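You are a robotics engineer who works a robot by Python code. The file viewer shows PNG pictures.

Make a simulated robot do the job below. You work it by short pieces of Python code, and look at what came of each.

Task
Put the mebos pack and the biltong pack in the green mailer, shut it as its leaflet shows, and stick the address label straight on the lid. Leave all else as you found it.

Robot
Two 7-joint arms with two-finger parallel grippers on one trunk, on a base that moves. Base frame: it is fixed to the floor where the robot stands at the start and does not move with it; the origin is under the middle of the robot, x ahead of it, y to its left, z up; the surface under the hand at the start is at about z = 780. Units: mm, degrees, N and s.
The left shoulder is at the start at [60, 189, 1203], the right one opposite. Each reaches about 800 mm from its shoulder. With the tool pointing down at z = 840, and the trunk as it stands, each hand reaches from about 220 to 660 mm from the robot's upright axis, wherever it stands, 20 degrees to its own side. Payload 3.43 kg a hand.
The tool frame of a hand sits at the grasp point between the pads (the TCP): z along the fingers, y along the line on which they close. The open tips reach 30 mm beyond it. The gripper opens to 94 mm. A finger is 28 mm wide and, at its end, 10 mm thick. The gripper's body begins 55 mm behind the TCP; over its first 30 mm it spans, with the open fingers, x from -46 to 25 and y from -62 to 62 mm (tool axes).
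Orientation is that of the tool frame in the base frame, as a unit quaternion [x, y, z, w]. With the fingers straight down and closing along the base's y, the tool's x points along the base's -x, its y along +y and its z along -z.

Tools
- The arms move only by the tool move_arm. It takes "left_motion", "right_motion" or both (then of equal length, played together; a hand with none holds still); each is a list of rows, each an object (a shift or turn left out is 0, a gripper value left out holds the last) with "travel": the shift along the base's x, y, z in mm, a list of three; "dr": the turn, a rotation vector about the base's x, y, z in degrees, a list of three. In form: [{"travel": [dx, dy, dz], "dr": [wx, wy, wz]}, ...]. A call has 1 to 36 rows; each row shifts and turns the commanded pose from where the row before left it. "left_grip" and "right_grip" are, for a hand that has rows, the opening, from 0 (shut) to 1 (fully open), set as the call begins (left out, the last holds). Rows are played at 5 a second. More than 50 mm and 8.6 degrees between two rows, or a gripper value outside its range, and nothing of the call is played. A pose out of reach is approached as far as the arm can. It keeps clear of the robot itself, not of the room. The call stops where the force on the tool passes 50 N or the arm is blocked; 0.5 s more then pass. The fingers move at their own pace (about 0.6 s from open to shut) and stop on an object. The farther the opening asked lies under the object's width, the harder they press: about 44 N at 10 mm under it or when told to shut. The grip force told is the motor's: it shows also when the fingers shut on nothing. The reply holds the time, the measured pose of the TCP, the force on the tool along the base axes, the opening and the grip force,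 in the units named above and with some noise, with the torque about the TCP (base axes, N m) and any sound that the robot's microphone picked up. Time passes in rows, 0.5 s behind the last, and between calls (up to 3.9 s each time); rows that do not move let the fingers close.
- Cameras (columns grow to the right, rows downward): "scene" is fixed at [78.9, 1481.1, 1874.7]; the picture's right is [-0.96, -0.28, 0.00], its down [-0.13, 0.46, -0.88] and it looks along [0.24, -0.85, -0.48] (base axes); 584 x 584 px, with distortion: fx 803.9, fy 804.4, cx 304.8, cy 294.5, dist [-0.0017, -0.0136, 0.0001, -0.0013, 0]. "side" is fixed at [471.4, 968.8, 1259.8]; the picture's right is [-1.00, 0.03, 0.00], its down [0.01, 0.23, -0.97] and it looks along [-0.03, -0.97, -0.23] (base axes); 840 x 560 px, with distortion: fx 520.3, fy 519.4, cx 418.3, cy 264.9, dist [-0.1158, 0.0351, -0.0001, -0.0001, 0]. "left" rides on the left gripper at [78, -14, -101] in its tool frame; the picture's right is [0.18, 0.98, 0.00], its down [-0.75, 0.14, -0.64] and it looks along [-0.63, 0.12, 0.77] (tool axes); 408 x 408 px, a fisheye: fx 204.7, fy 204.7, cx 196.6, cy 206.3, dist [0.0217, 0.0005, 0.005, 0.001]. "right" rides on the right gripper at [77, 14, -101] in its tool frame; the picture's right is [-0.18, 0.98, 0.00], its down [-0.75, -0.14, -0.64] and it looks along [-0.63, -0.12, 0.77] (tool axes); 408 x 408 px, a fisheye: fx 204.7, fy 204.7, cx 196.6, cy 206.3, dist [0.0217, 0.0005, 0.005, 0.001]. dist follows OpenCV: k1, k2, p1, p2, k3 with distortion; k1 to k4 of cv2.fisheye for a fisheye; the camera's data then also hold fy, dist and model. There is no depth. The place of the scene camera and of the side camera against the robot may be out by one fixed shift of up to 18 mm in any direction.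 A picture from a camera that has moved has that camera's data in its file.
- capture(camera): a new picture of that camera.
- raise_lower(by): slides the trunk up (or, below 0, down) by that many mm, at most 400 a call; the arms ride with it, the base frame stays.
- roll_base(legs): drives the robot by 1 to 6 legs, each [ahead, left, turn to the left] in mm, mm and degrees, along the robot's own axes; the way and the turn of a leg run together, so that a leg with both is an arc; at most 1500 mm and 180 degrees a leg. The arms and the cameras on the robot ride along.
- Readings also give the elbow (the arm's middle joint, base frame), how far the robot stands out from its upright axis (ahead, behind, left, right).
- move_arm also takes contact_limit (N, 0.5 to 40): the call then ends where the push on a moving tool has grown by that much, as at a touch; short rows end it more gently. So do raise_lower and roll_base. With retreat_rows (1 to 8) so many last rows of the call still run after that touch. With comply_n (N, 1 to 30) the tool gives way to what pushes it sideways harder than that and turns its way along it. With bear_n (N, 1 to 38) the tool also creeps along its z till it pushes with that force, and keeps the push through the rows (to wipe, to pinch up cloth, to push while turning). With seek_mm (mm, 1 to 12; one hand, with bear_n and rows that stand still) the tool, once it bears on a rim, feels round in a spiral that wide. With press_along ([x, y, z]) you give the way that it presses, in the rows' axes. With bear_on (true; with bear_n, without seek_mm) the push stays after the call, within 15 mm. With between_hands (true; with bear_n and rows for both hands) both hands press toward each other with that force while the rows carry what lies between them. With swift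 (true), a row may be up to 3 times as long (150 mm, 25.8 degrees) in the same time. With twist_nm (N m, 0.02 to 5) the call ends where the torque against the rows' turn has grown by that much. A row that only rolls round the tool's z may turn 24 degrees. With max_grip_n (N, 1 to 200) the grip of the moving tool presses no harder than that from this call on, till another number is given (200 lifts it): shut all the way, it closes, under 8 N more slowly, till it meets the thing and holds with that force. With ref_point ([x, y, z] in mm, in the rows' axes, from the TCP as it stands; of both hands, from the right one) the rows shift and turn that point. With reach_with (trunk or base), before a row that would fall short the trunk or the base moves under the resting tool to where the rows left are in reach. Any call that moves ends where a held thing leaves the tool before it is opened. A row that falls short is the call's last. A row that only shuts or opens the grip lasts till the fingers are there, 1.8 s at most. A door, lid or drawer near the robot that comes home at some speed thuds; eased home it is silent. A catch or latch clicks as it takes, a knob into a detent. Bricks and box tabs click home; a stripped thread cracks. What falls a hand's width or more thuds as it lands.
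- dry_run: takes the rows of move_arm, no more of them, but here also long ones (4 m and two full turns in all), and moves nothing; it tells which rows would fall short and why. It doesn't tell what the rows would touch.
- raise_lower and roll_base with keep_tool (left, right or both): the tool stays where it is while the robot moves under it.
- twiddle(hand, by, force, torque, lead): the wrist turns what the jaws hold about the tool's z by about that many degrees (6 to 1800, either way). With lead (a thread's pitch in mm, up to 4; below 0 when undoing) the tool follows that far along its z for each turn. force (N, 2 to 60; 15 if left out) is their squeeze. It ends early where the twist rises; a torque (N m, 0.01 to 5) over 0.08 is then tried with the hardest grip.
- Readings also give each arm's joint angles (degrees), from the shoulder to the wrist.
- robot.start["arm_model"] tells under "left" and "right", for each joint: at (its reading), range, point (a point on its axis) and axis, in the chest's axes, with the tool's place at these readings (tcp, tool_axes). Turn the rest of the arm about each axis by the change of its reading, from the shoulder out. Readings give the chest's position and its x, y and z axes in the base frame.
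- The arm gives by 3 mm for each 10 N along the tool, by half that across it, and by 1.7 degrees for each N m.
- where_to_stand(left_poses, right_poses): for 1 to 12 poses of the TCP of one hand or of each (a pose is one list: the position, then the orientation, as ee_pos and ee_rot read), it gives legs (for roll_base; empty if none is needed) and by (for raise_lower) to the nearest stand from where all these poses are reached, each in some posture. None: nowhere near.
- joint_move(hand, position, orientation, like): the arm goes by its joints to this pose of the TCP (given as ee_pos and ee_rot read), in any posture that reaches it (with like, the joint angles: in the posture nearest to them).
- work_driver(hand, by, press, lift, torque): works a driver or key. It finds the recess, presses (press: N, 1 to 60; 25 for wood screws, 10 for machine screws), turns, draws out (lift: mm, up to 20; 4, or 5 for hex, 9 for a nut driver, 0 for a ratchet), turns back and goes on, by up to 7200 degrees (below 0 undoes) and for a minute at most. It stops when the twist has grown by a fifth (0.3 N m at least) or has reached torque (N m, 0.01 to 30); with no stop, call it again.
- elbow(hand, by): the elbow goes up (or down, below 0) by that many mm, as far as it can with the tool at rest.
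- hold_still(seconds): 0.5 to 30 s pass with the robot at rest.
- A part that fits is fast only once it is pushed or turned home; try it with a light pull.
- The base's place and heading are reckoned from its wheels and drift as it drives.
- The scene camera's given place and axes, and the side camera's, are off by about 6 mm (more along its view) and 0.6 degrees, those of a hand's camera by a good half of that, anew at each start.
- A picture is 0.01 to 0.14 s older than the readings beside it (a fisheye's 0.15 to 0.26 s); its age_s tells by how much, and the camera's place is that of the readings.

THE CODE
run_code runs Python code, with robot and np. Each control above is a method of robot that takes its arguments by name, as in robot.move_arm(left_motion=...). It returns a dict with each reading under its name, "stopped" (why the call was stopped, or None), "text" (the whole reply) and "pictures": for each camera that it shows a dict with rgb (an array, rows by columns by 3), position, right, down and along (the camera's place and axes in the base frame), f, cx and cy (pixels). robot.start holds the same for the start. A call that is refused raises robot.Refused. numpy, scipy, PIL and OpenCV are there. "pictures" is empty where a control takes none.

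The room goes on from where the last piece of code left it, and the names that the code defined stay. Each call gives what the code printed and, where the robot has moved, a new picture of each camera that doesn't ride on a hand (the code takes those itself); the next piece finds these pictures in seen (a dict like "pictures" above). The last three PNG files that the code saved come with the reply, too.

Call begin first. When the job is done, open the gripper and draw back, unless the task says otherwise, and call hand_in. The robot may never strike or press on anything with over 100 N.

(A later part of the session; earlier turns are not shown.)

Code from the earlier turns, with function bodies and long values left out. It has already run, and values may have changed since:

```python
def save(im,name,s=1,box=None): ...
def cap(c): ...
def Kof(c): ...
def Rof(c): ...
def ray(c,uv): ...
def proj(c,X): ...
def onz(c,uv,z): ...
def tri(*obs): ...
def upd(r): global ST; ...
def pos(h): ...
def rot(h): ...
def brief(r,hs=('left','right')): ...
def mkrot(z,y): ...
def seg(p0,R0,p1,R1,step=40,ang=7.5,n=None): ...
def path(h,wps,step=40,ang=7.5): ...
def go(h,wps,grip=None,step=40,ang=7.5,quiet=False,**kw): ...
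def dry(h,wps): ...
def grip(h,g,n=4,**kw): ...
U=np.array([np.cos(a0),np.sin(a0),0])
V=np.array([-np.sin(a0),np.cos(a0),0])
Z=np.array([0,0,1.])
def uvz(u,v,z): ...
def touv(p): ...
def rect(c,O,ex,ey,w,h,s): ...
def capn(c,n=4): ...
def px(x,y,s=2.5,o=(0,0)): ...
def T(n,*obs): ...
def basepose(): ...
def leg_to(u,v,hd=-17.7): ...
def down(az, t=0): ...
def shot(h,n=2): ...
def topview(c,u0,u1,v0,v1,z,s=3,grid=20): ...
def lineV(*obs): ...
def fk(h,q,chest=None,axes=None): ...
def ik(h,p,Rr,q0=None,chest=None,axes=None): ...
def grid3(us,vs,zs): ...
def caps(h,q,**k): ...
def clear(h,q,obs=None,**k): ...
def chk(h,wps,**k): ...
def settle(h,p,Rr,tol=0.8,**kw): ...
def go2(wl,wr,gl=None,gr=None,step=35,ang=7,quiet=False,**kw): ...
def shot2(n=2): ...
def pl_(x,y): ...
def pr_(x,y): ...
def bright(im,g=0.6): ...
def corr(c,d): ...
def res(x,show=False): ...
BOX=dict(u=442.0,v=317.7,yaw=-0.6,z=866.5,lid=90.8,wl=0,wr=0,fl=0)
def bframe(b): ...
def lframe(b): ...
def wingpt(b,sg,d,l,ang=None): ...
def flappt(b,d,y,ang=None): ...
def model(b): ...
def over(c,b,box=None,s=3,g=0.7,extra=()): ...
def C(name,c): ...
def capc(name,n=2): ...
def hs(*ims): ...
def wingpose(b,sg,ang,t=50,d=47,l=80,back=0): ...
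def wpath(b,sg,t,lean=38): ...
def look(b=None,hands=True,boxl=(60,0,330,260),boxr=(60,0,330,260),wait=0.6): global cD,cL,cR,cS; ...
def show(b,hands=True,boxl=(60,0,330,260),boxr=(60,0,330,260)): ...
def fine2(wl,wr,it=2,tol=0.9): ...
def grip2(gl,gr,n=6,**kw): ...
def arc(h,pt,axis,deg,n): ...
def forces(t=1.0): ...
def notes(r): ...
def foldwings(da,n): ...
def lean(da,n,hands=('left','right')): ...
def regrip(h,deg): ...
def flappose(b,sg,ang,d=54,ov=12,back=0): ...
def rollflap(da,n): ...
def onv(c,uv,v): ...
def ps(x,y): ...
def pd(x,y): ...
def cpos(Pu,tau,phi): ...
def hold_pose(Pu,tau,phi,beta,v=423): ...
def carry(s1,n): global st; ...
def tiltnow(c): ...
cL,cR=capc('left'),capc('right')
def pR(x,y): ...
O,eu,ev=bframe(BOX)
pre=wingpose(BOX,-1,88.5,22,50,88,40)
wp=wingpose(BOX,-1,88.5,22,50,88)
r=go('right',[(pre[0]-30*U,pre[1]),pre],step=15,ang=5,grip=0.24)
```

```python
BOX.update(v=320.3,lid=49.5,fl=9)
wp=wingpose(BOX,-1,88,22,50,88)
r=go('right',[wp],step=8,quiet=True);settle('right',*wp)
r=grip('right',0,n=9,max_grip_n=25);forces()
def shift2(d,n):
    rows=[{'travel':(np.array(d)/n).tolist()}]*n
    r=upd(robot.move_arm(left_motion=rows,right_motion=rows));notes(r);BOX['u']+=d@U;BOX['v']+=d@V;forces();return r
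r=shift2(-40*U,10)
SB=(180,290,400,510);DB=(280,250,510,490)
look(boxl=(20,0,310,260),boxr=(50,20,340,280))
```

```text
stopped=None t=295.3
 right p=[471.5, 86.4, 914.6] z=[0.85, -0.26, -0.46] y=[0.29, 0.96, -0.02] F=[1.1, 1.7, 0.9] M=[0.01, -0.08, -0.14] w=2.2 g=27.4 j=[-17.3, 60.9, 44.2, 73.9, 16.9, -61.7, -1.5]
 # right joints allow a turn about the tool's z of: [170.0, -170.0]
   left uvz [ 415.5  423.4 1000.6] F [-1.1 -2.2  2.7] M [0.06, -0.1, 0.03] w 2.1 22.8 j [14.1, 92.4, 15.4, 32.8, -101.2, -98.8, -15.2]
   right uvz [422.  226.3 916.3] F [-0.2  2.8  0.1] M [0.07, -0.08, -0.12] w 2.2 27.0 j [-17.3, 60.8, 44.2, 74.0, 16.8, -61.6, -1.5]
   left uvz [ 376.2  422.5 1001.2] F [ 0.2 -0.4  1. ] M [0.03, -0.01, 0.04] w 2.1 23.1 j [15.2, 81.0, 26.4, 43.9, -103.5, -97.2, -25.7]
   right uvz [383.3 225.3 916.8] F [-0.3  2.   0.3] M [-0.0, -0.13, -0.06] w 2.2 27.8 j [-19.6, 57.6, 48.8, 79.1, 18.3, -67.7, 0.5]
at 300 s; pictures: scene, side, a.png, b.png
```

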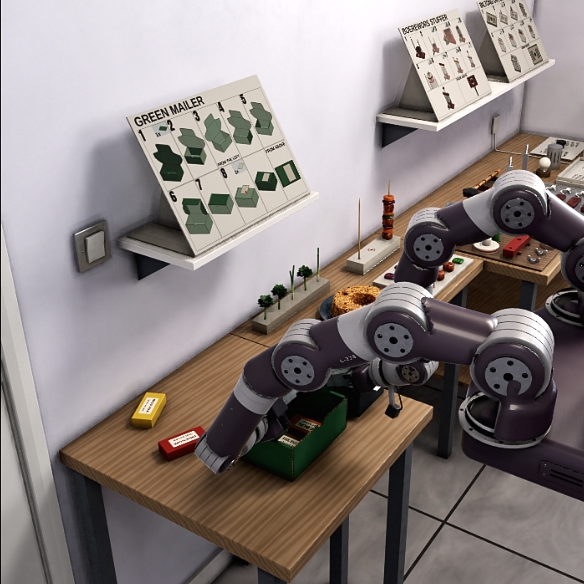

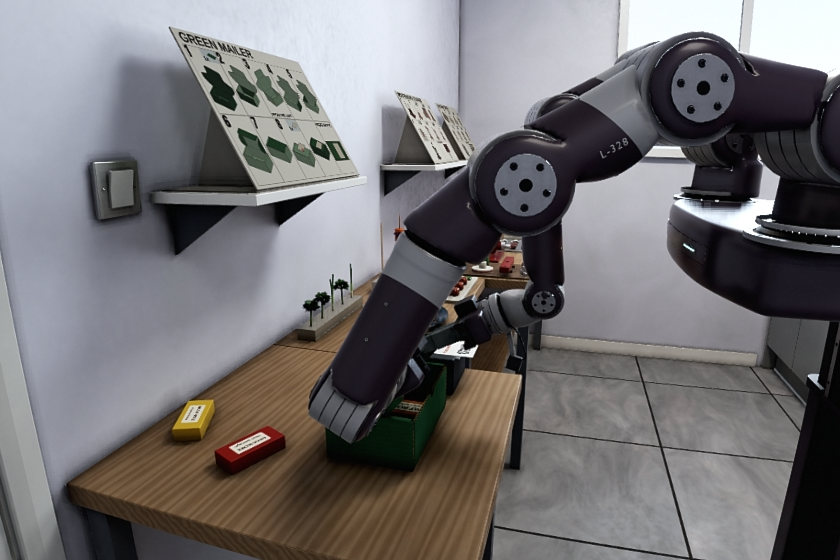

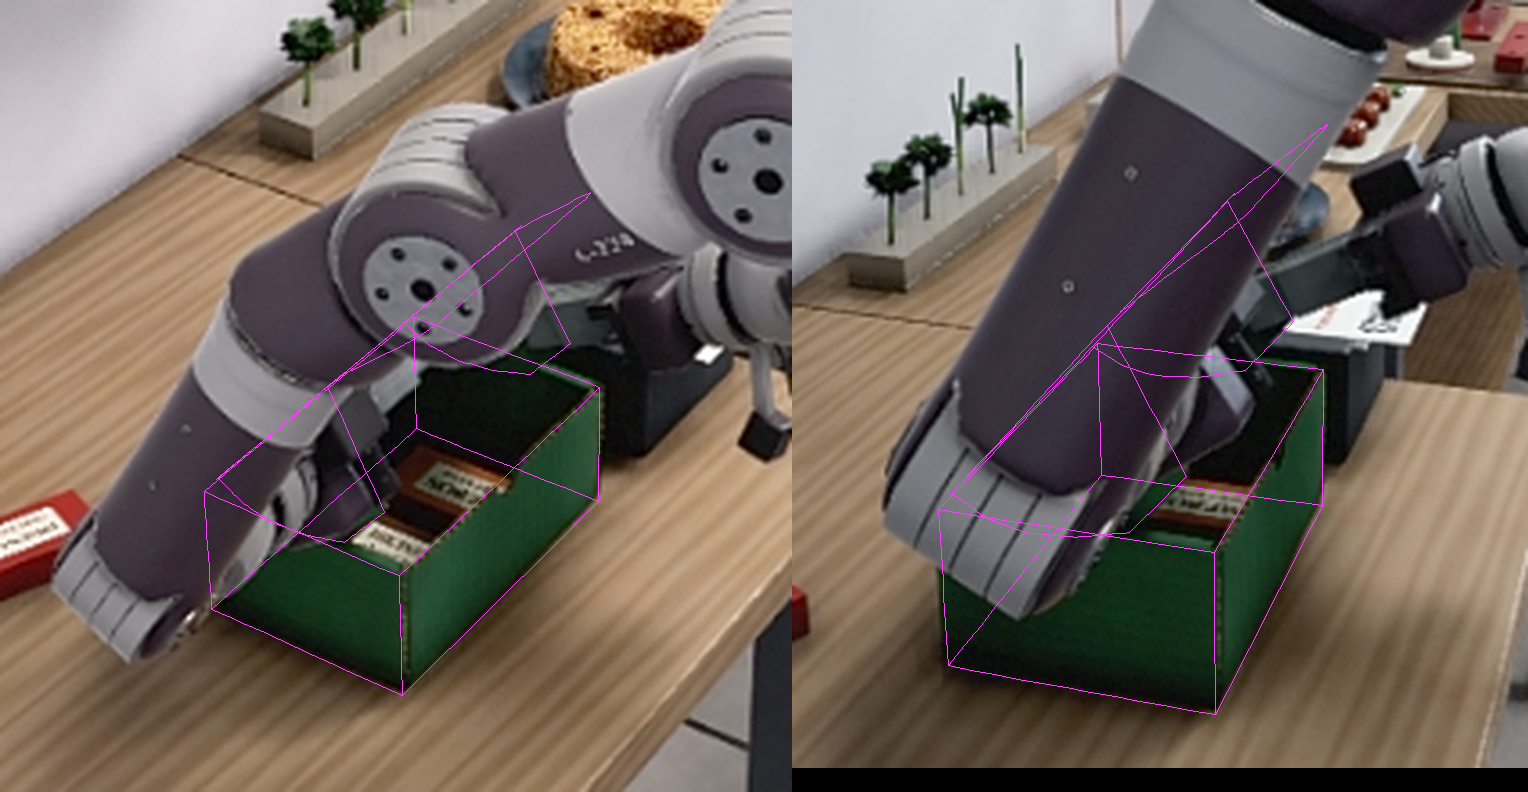

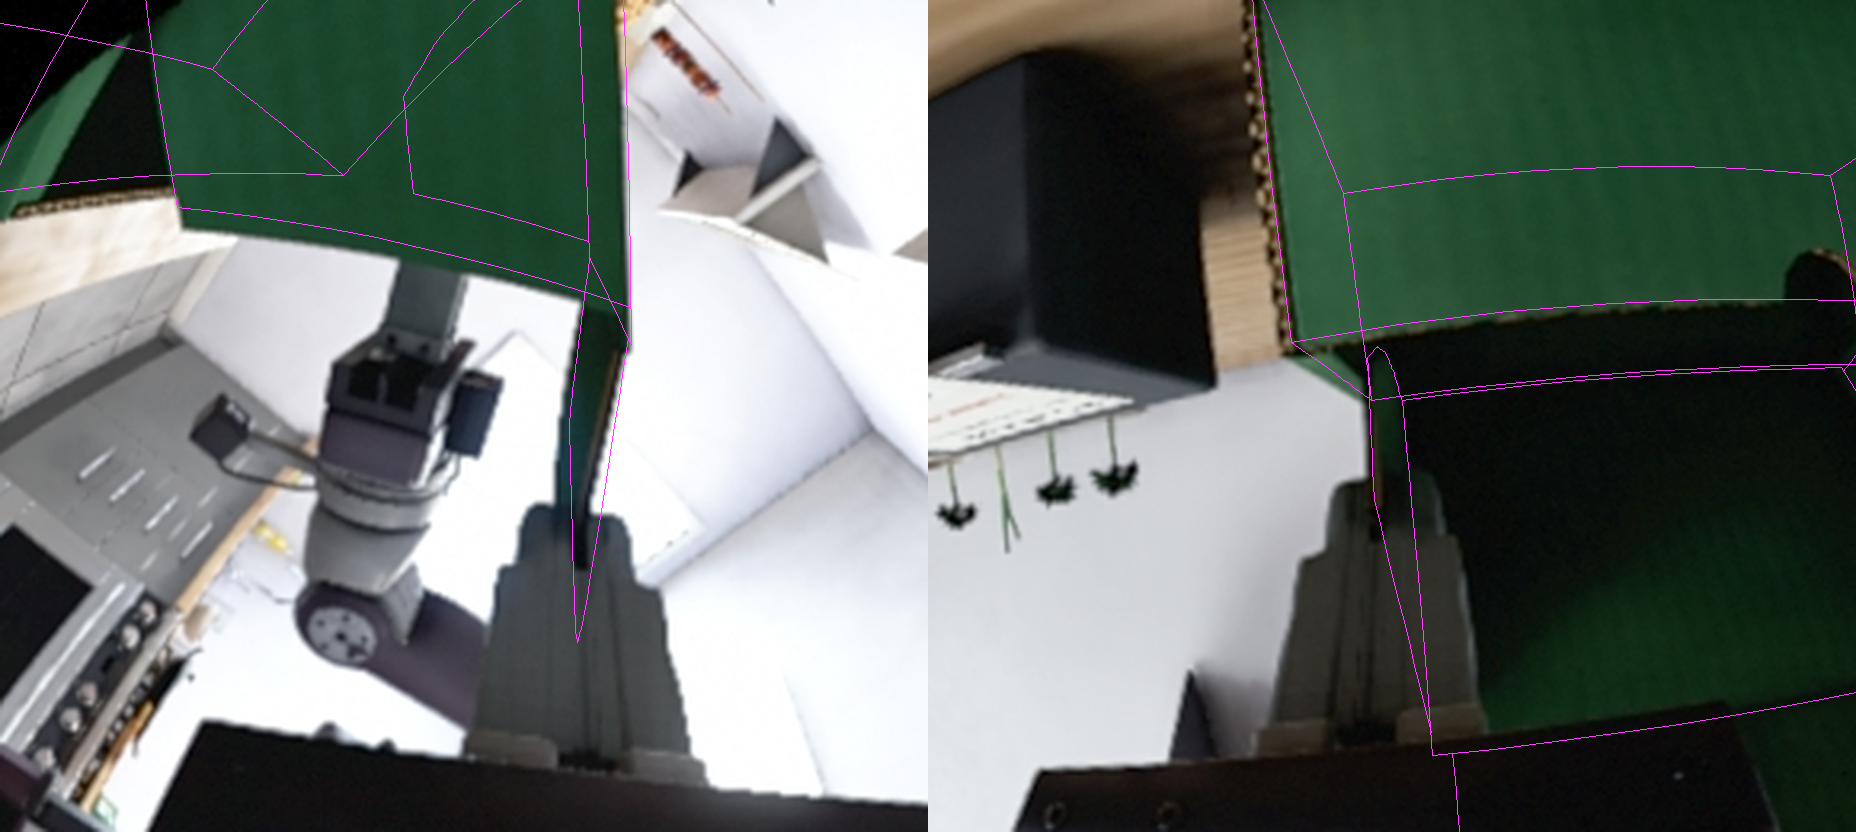

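```python
r=shift2(-57*U,12)
r=grip('right',0.2,n=4)
p0=pos('right');zt=rot('right').apply([0,0,1])
r=go('right',[(p0-zt*34,None),(p0-zt*70,None)],step=12,quiet=True)
BOX.update(v=319.3)
def leftflap(b1,n):
    ks=['u','v','lid','fl'];b0=dict(BOX);P_=[flappose(dict(b0,**{k:b0[k]+(b1.get(k,b0[k])-b0[k])*i/n for k in ks}),1,b0['fl']+(b1.get('fl',b0['fl'])-b0['fl'])*i/n,d=55) for i in range(n+1)]
    r=upd(robot.move_arm(left_motion=[seg(a[0],a[1],b[0],b[1],n=1)[0] for a,b in zip(P_[:-1],P_[1:])]));notes(r);BOX.update(b1);forces(0.8);return r
r=leftflap(dict(lid=52.5,fl=1),5)
r=go('right',[(uvz(262,317,962),down(0,30))],step=15,ang=5,grip=0.6)
look(boxl=(20,0,310,260),boxr=(50,20,340,280))
```

```text
left uvz [ 320.2  421.8 1000.8] F [ 0.5 -1.7  1.2] M [0.09, -0.09, -0.01] w 2.1 22.6 j [17.3, 70.6, 36.8, 55.2, -106.6, -94.8, -37.0]
   right uvz [326.8 225.1 915.5] F [0.2 2.1 0.2] M [0.07, -0.15, -0.11] w 2.2 27.1 j [-24.2, 55.2, 54.9, 84.5, 21.7, -76.0, 4.8]
stopped=None t=305.1
 right p=[379.9, 115.1, 915.8] z=[0.84, -0.27, -0.46] y=[0.29, 0.96, -0.02] F=[0.9, 0.2, -0.6] M=[-0.03, 0.0, -0.01] w=18.8 g=0.0 j=[-24.2, 55.2, 54.9, 84.5, 21.7, -75.9, 4.8]
 # right joints allow a turn about the tool's z of: [170.0, -180.0]
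   left uvz [ 331.7  424.4 1012.6] F [-1.5  0.8  2.3] M [0.13, -0.09, 0.08] w 2.1 24.2 j [17.0, 70.7, 33.9, 55.9, -106.2, -95.4, -23.9]
   right uvz [264.4 226.7 948.7] F [0.3 0.9 0. ] M [0.01, -0.01, -0.02] w 18.8 0.0 j [-32.3, 46.3, 61.6, 95.9, 28.2, -83.2, 11.2]
stopped=None t=311.0
 right p=[346.0, 221.5, 960.9] z=[0.48, -0.15, -0.87] y=[0.3, 0.96, 0.0] F=[-0.4, 0.1, 0.6] M=[0.01, -0.01, 0.0] w=56.1 g=0.1 j=[-39.1, 36.5, 40.3, 102.8, 38.8, -29.8, -0.3]
 # right joints allow a turn about the tool's z of: [220.0, -180.0]
at 312 s; pictures: scene, side, a.png, b.png
```

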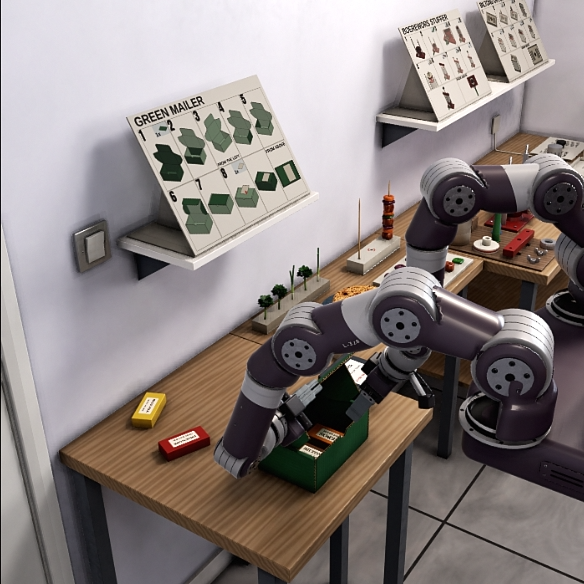

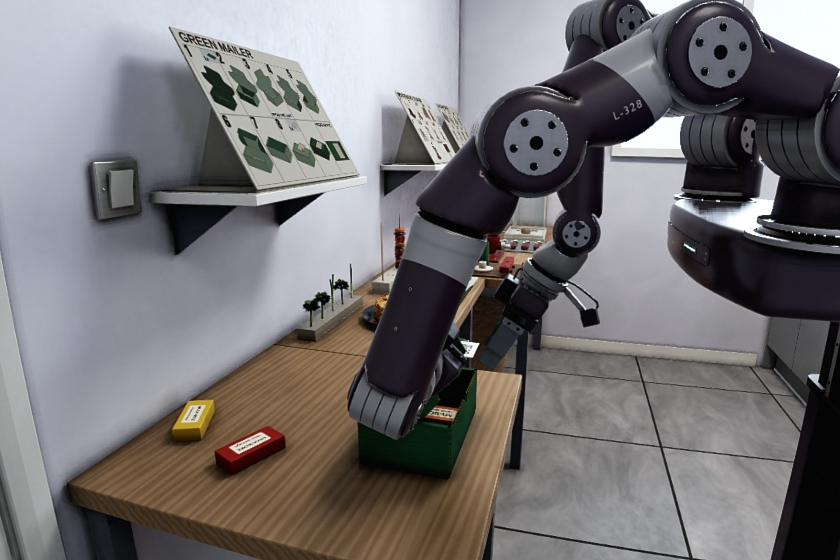

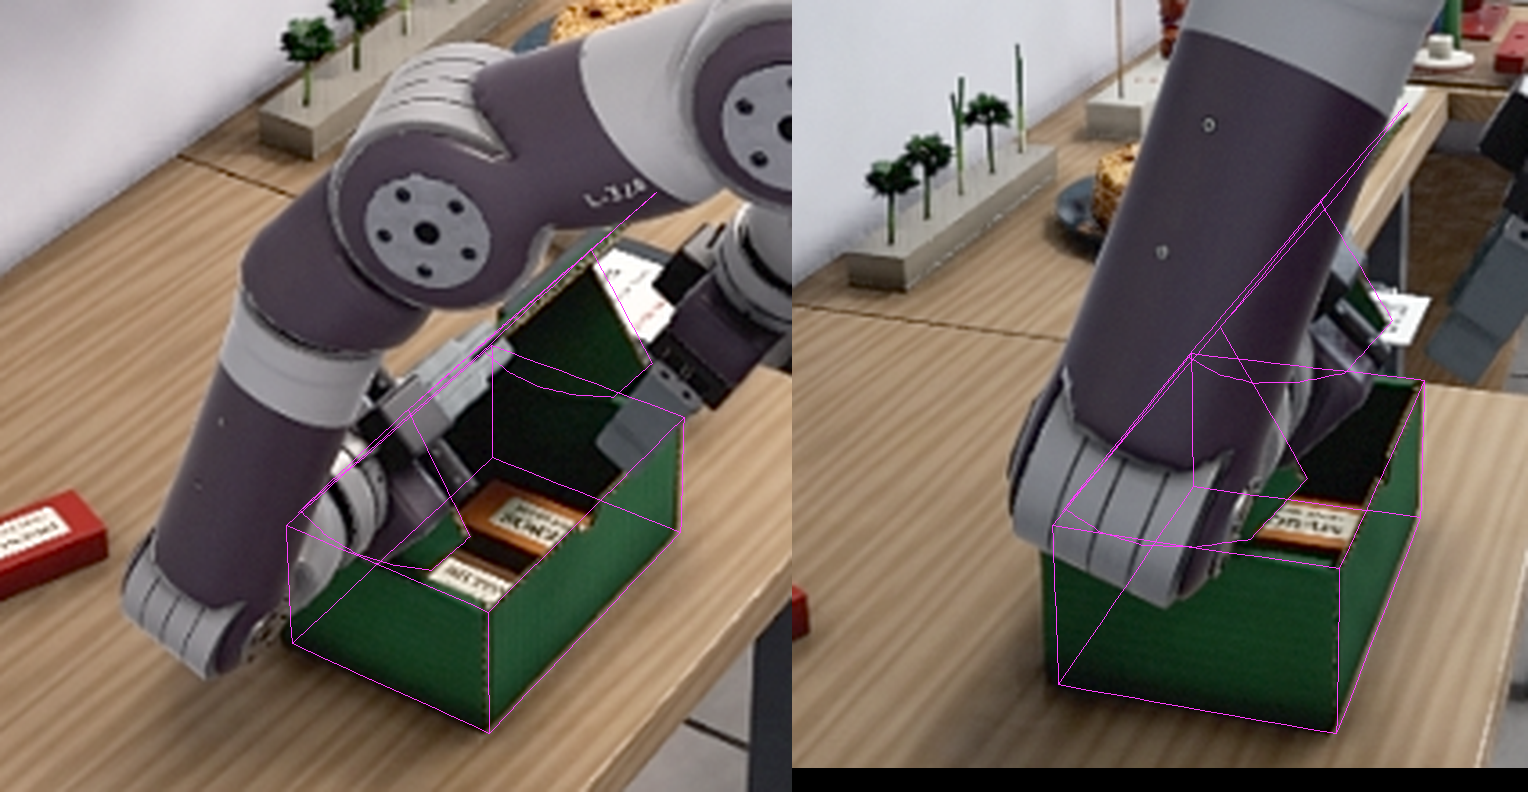

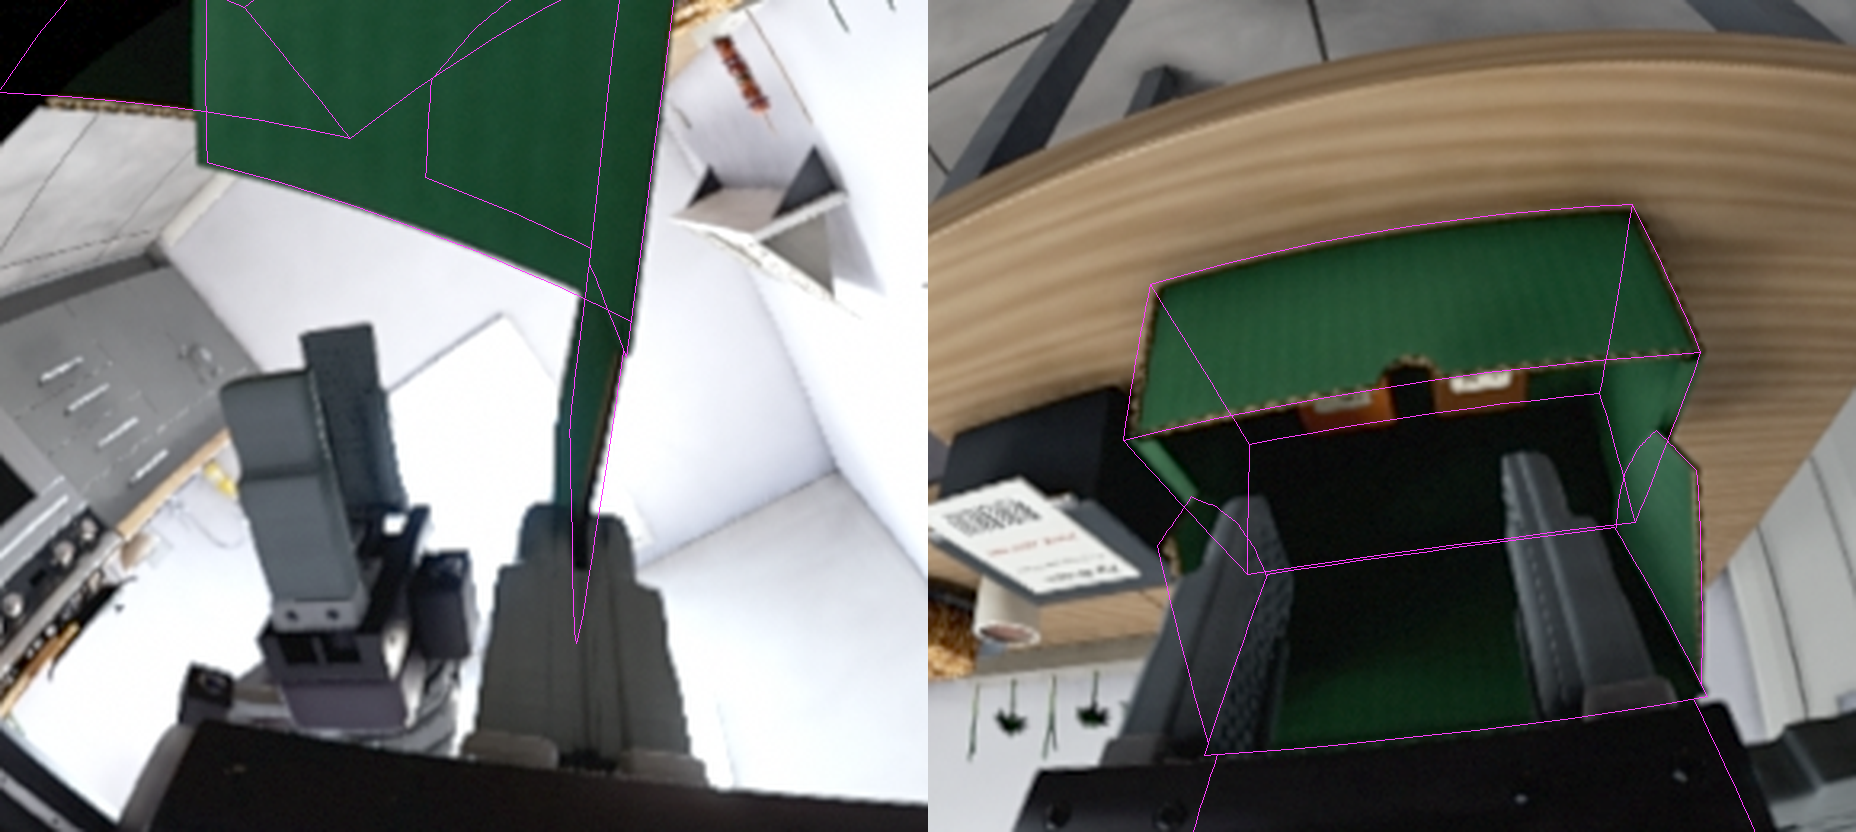

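```python
BOX.update(u=448.7,lid=52,fl=2)
Qp=down(0,33);zt=Qp.apply([0,0,1])
tipc=uvz(376,314.5,815)
r=go('right',[(tipc-zt*140,Qp),(tipc-zt*70,Qp)],step=15,ang=4)
r=go('right',[(tipc-zt*30+[0,0,7],Qp)],step=4,contact_limit=3)
print(touv(pos('right')+zt*30))
if not r['stopped']:
    r=go('right',[(pos('right')-[0,0,14],None)],step=2,contact_limit=3)
    print(touv(pos('right')+zt*30))
forces()
look(boxl=(20,0,310,260),boxr=(50,20,340,280))
```

```text
stopped=None t=313.7
 right p=[418.0, 196.9, 873.7] z=[0.52, -0.17, -0.84] y=[0.31, 0.95, -0.0] F=[-0.9, 0.7, 0.3] M=[0.0, 0.02, -0.01] w=56.1 g=0.1 j=[-32.1, 58.6, 35.9, 81.0, 36.3, -29.2, -5.0]
 # right joints allow a turn about the tool's z of: [230.0, -170.0]
stopped=None t=315.9
 right p=[438.5, 190.8, 848.5] z=[0.52, -0.17, -0.84] y=[0.31, 0.95, -0.0] F=[0.7, 0.0, -0.3] M=[0.0, -0.02, -0.02] w=56.1 g=0.0 j=[-30.4, 66.0, 32.5, 74.2, 37.6, -26.7, -8.4]
 # right joints allow a turn about the tool's z of: [250.0, -170.0]
[376.1 315.1 823.3]
stopped=stopped in row 7 (right hand): the force on the tool changed by as much as was asked; the commanded pose now lies on the row's line, as far along as the tool got t=317.9
 right p=[437.5, 192.0, 839.2] z=[0.52, -0.17, -0.84] y=[0.3, 0.95, -0.0] F=[0.1, -0.9, 0.7] M=[-0.04, 0.01, -0.04] w=56.1 g=0.1 j=[-30.5, 67.6, 32.4, 72.8, 37.4, -26.9, -8.2]
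 # right joints allow a turn about the tool's z of: [250.0, -170.0]
 # stopped in row 7 (right hand): the force on the tool changed by as much as was asked; the commanded pose now lies on the row's line, as far along as the tool got
[374.8 315.9 814. ]
   left uvz [ 332.7  424.2 1012.3] F [-0.6 -0.6  0.9] M [0.01, -0.03, -0.06] w 2.1 23.3 j [17.0, 70.7, 33.9, 55.9, -106.4, -95.5, -24.0]
   right uvz [358.4 315.9 839.3] F [ 0.5 -0.3  0.7] M [-0.0, 0.04, 0.0] w 56.1 0.0 j [-30.5, 67.6, 32.4, 72.8, 37.4, -26.9, -8.2]
at 319 s; pictures: scene, side, a.png, b.png
```

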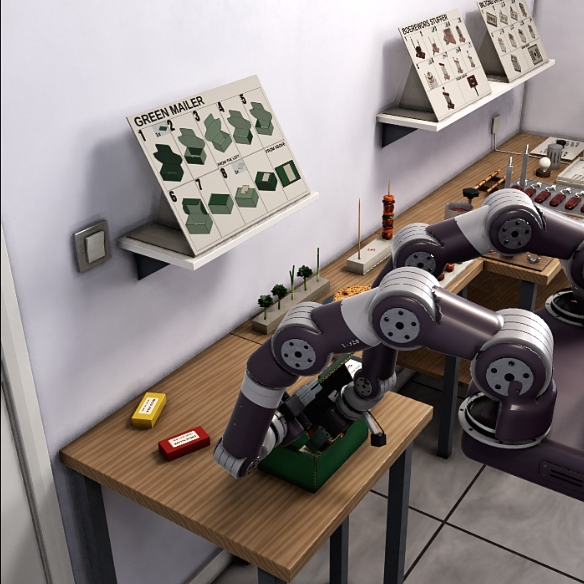

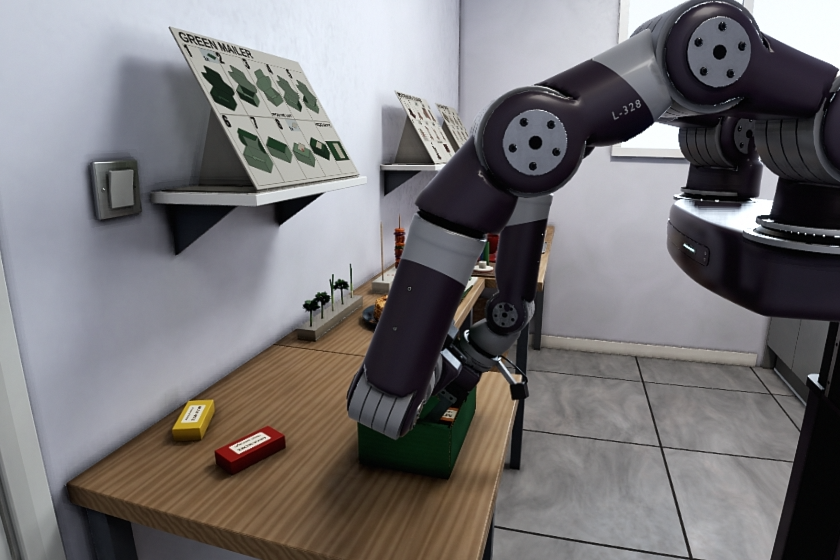

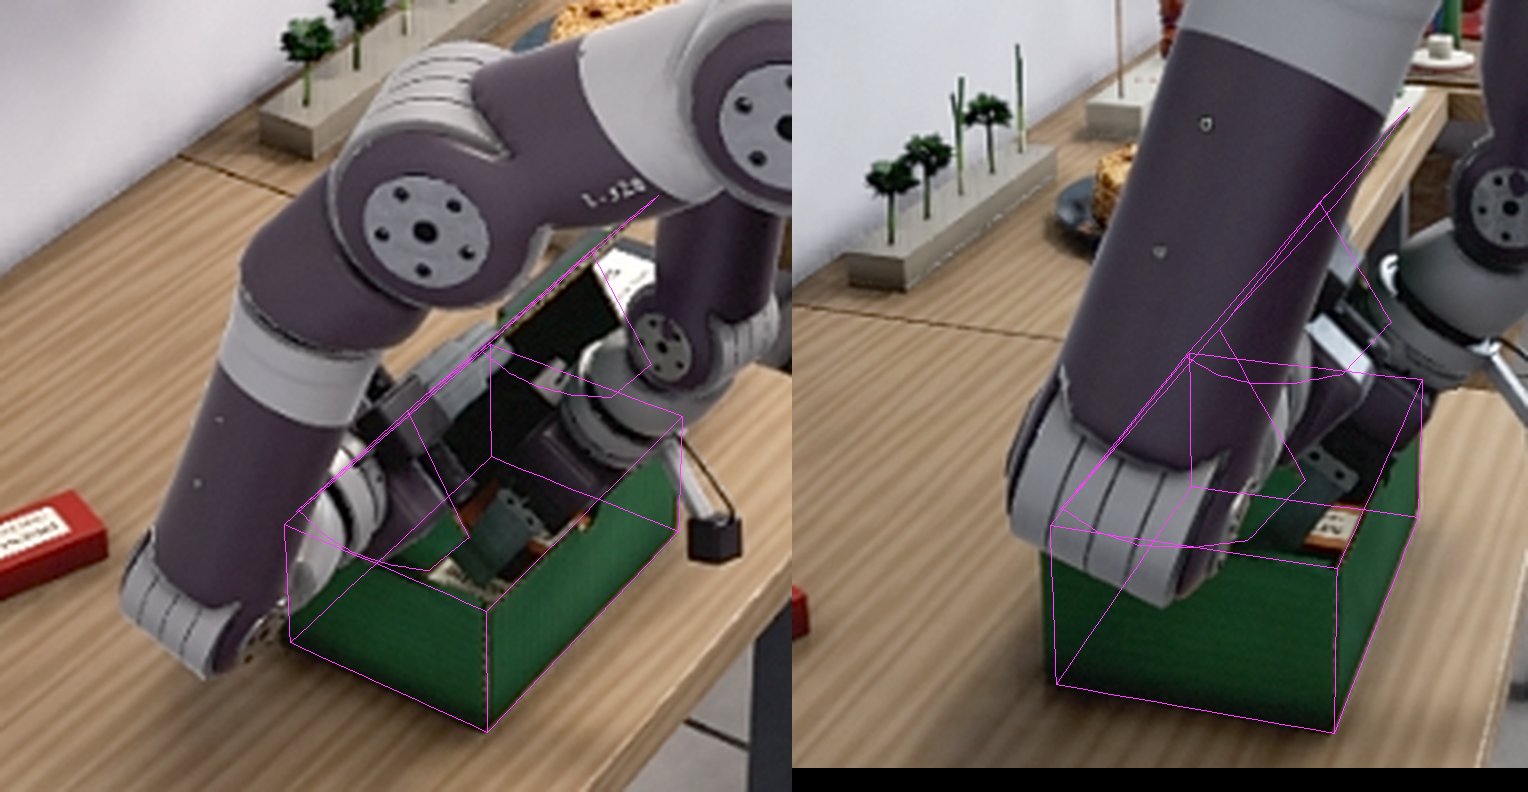

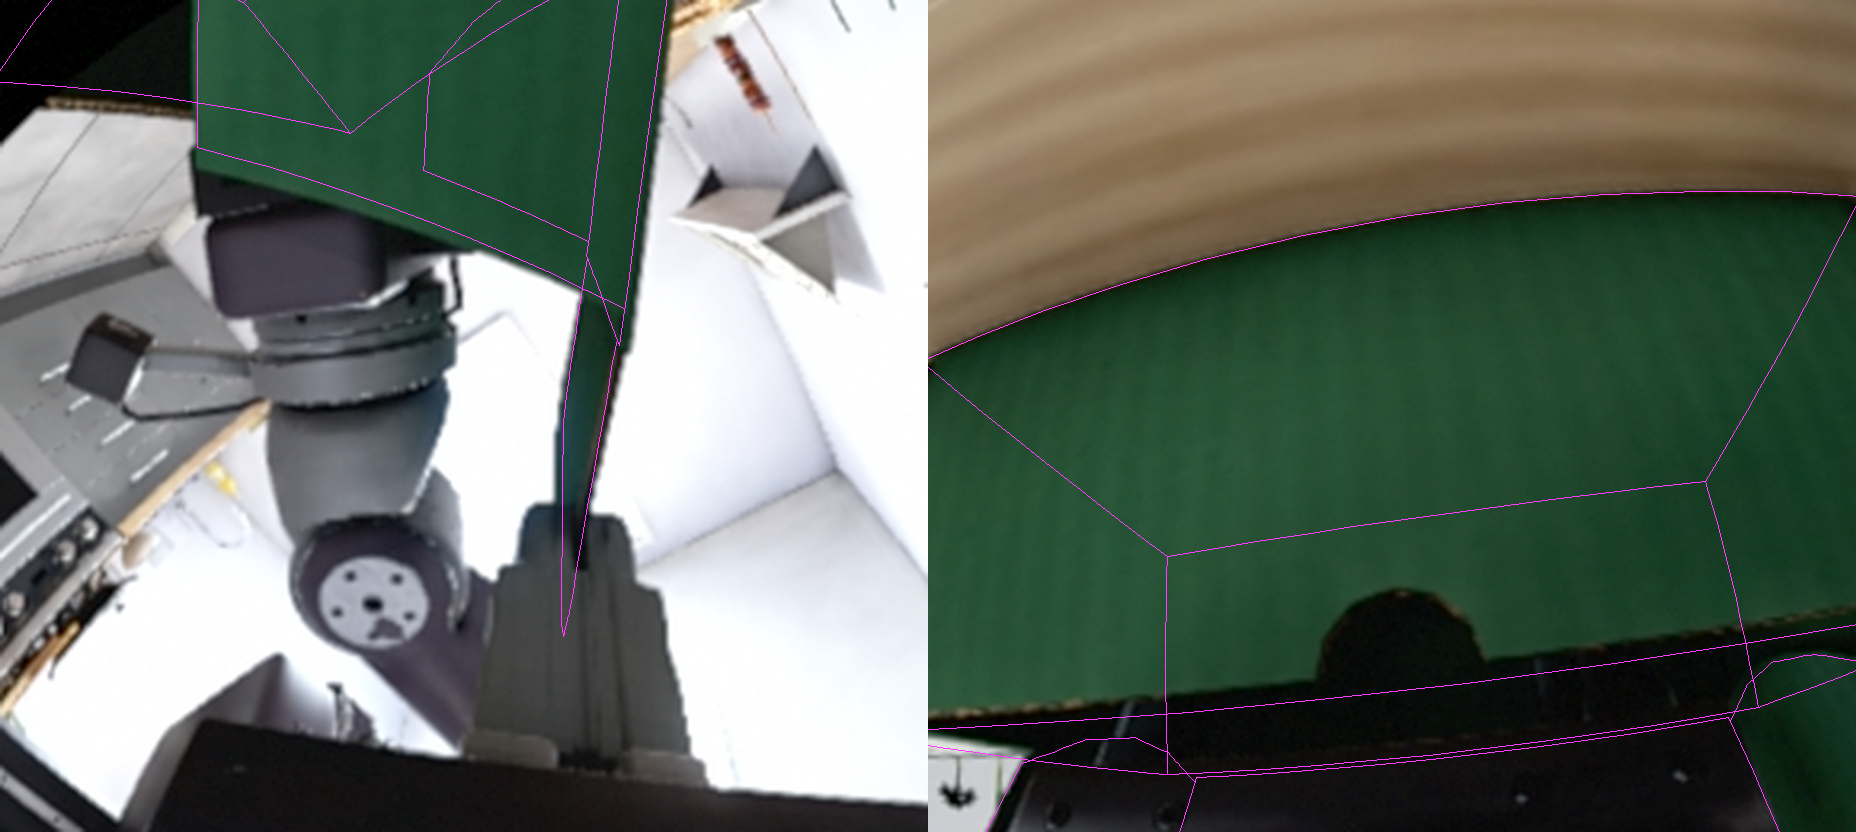

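```python
rows=[{'travel':[0,0,0]}]*5+[{'travel':(2*U).tolist()}]*11
r=upd(robot.move_arm(right_motion=rows,bear_n=5,press_along=[0,0,-1]));notes(r);forces(0.5)
p0=pos('right')
r=go('right',[(p0+[0,0,6],None),(p0+[0,0,6]-8*U,None),(tipc-zt*80+6*U,Qp)],step=8,quiet=True)
r=go('right',[(uvz(300,317,945),down(0,22))],step=15,ang=4,grip=0.9,quiet=True)
look(boxl=(20,0,310,260),boxr=(50,20,340,280))
save(hs(over(cR,None,(120,80,300,220),5,g=0.45),topview(cR,300,470,200,440,807,3.5)),'c.png')
```

```text
left uvz [ 332.7  424.4 1012.1] F [ 1.8 -0.1 -0.6] M [0.12, -0.12, 0.08] w 2.1 22.4 j [17.0, 70.6, 33.9, 55.9, -106.2, -95.3, -24.0]
   right uvz [380.1 315.8 839.4] F [-3.2  0.8  5.4] M [-0.01, 0.06, 0.0] w 56.1 0.1 j [-29.0, 70.3, 28.9, 70.3, 40.0, -24.0, -12.6]
at 329 s; pictures: scene, side, a.png, b.png, c.png
```

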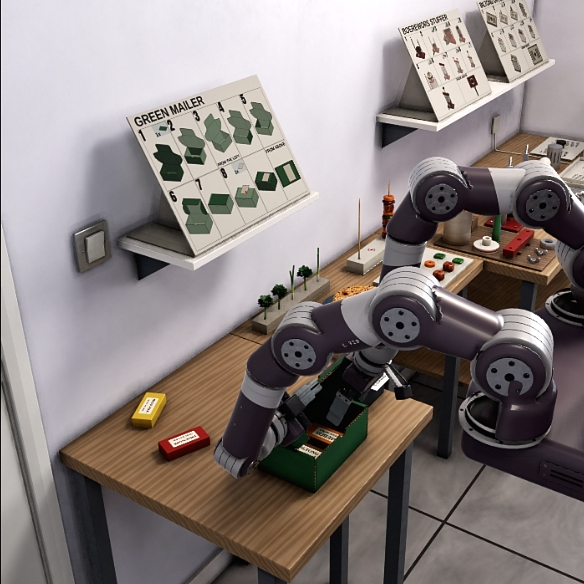

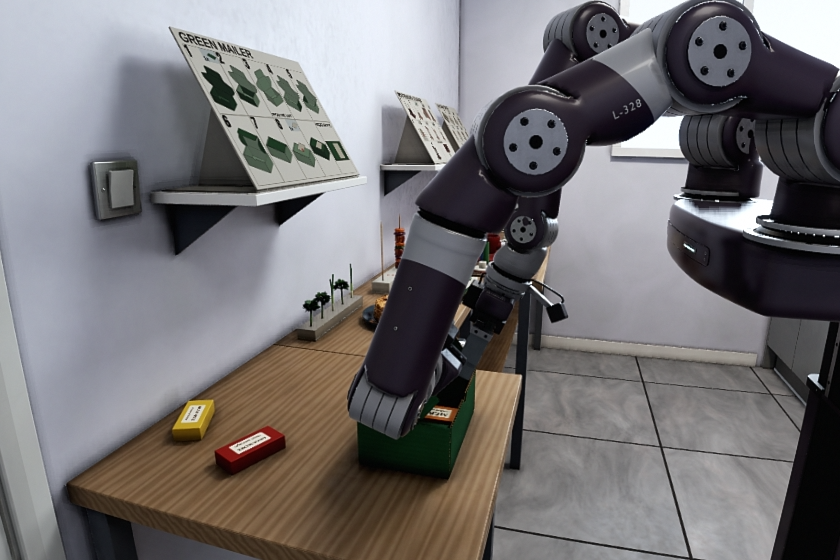

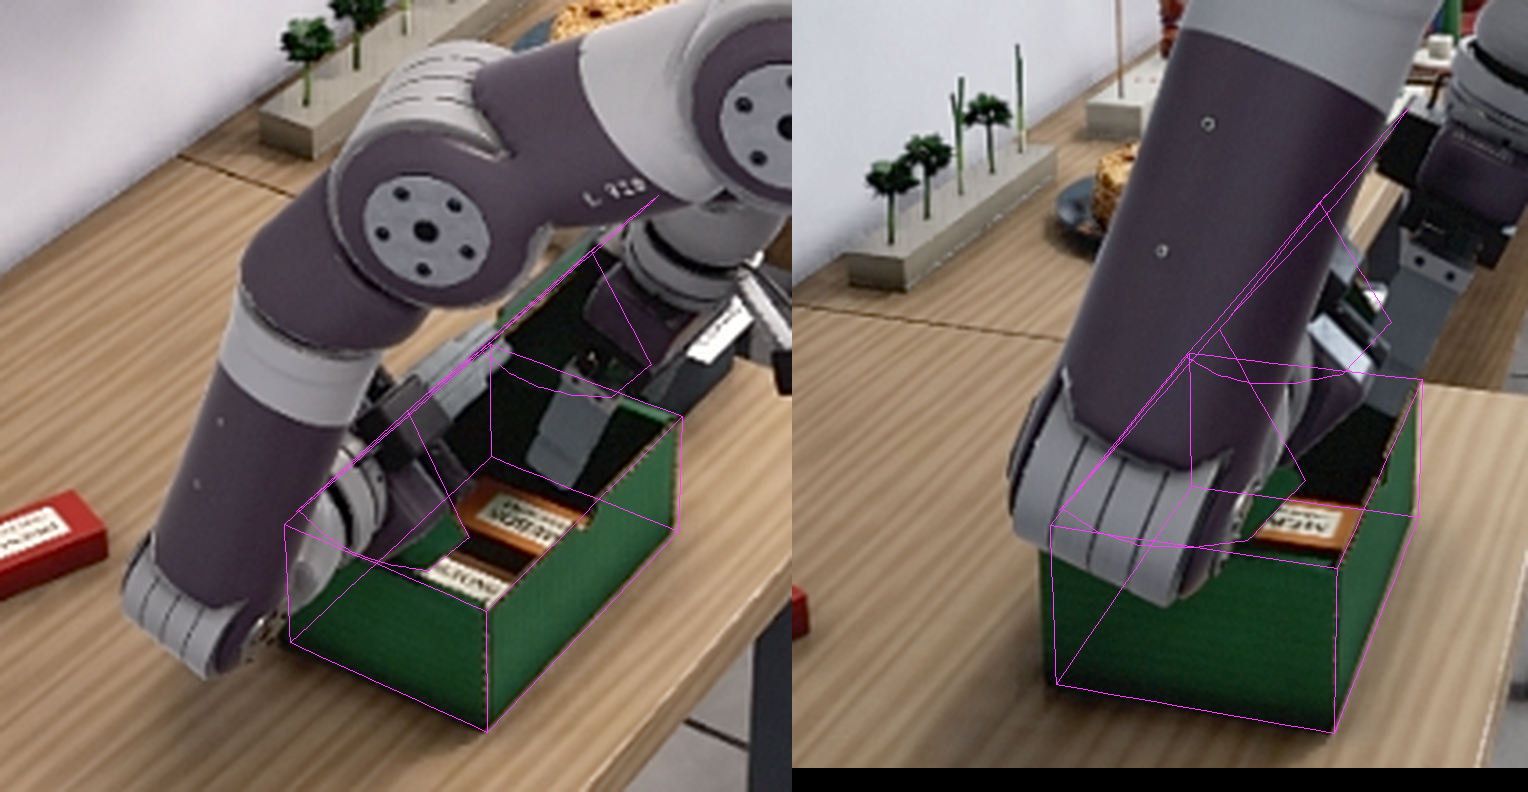

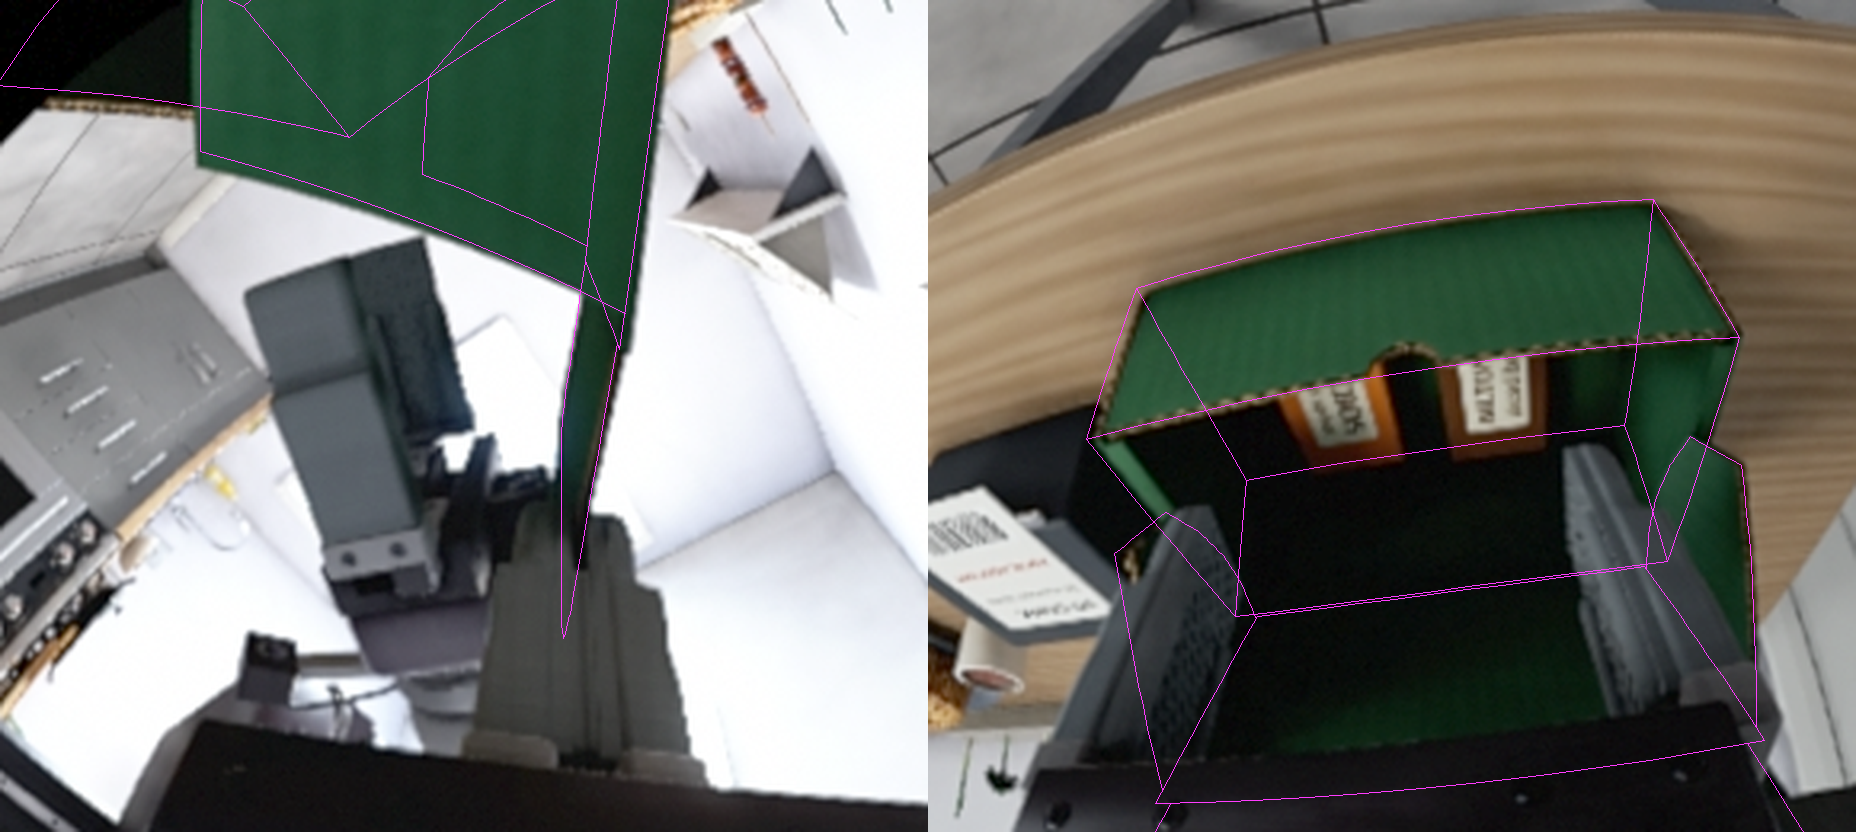

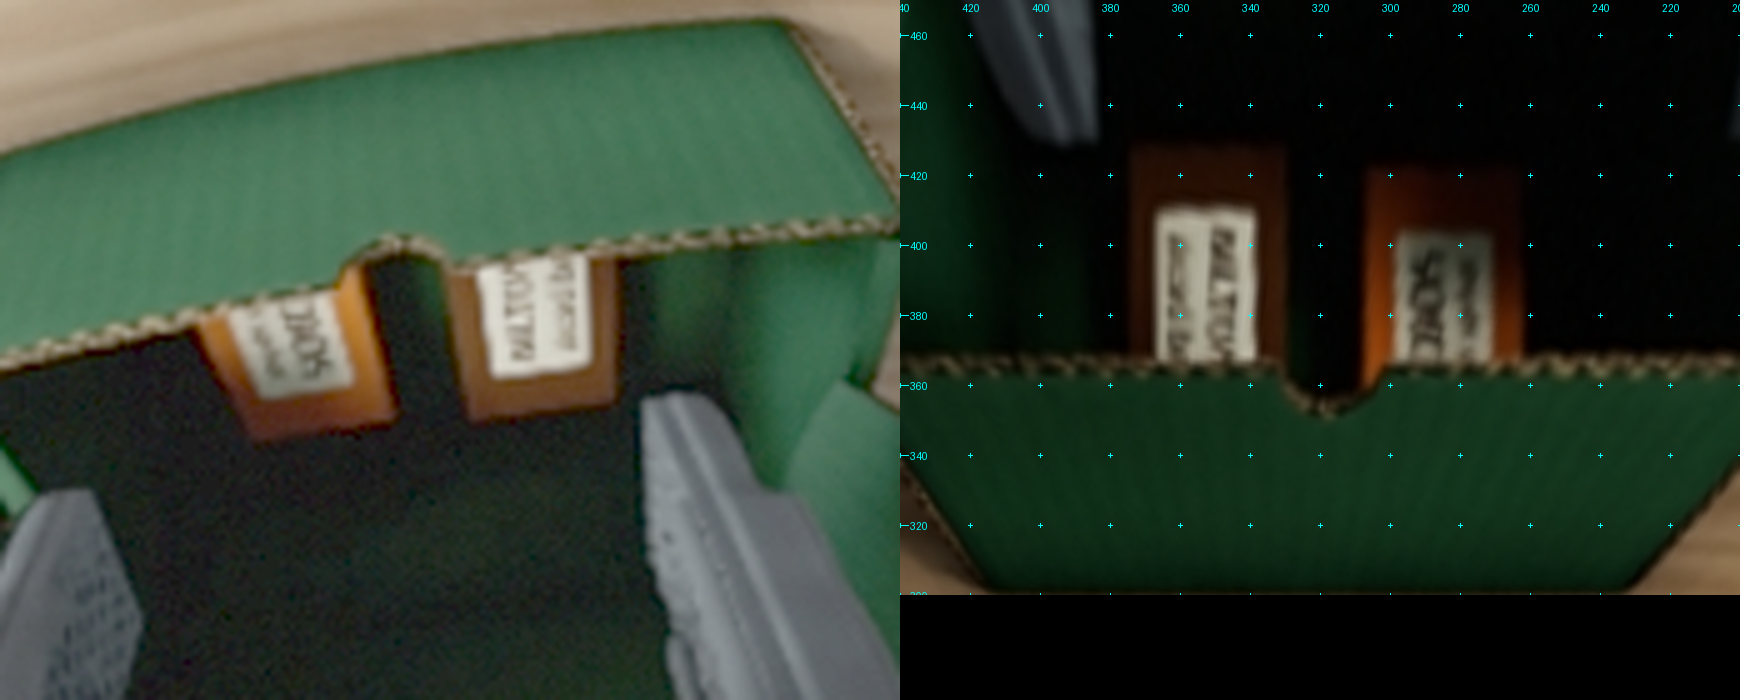

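```python
tipc=uvz(376,317.5,814)
r=go('right',[(tipc-zt*130,Qp),(tipc-zt*70,Qp)],step=12,ang=4,grip=0.6,quiet=True)
r=go('right',[(tipc-zt*30+[0,0,6],Qp)],step=5,contact_limit=3,quiet=True)
r=go('right',[(pos('right')-[0,0,12],None)],step=2,contact_limit=3,quiet=True);print(touv(pos('right')+zt*30))
rows=[{'travel':[0,0,0]}]*7+[{'travel':(1.5*U).tolist()}]*14
r=upd(robot.move_arm(right_motion=rows,bear_n=6,press_along=[0,0,-1]));notes(r);forces(0.5)
p0=pos('right')
r=go('right',[(p0+[0,0,6],None),(p0+[0,0,6]-8*U,None),(tipc-zt*80+6*U,Qp)],step=8,quiet=True)
r=go('right',[(uvz(288,317,935),down(0,24))],step=15,ang=4,grip=0.9,quiet=True)
look(boxl=(20,0,310,260),boxr=(50,20,340,280))
save(hs(over(cR,None,(120,80,300,220),5,g=0.45),topview(cR,300,470,200,440,807,3.5)),'c.png')
```

```text
stopped=stopped in row 5 (right hand): the force on the tool changed by as much as was asked; the commanded pose now lies on the row's line, as far along as the tool got t=334.2
 right p=[439.3, 195.7, 840.0] z=[0.52, -0.16, -0.84] y=[0.3, 0.95, 0.0] F=[0.7, 0.5, 0.4] M=[-0.03, 0.02, 0.01] w=56.2 g=0.1 j=[-31.1, 67.4, 33.2, 71.8, 37.7, -27.0, -8.1]
 # right joints allow a turn about the tool's z of: [250.0, -170.0]
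 # stopped in row 5 (right hand): the force on the tool changed by as much as was asked; the commanded pose now lies on the row's line, as far along as the tool got
[375.3 320.  814.8]
   left uvz [ 332.6  424.5 1012.2] F [ 1.7 -0.1  0. ] M [0.05, -0.09, 0.12] w 2.1 22.6 j [17.0, 70.7, 33.9, 55.9, -106.2, -95.4, -24.1]
   right uvz [377.4 318.6 840.9] F [-2.3 -0.7  7.9] M [-0.1, 0.06, -0.03] w 56.2 0.0 j [-29.5, 69.9, 29.9, 69.6, 40.2, -24.3, -12.4]
at 343 s; pictures: scene, side, a.png, b.png, c.png
```

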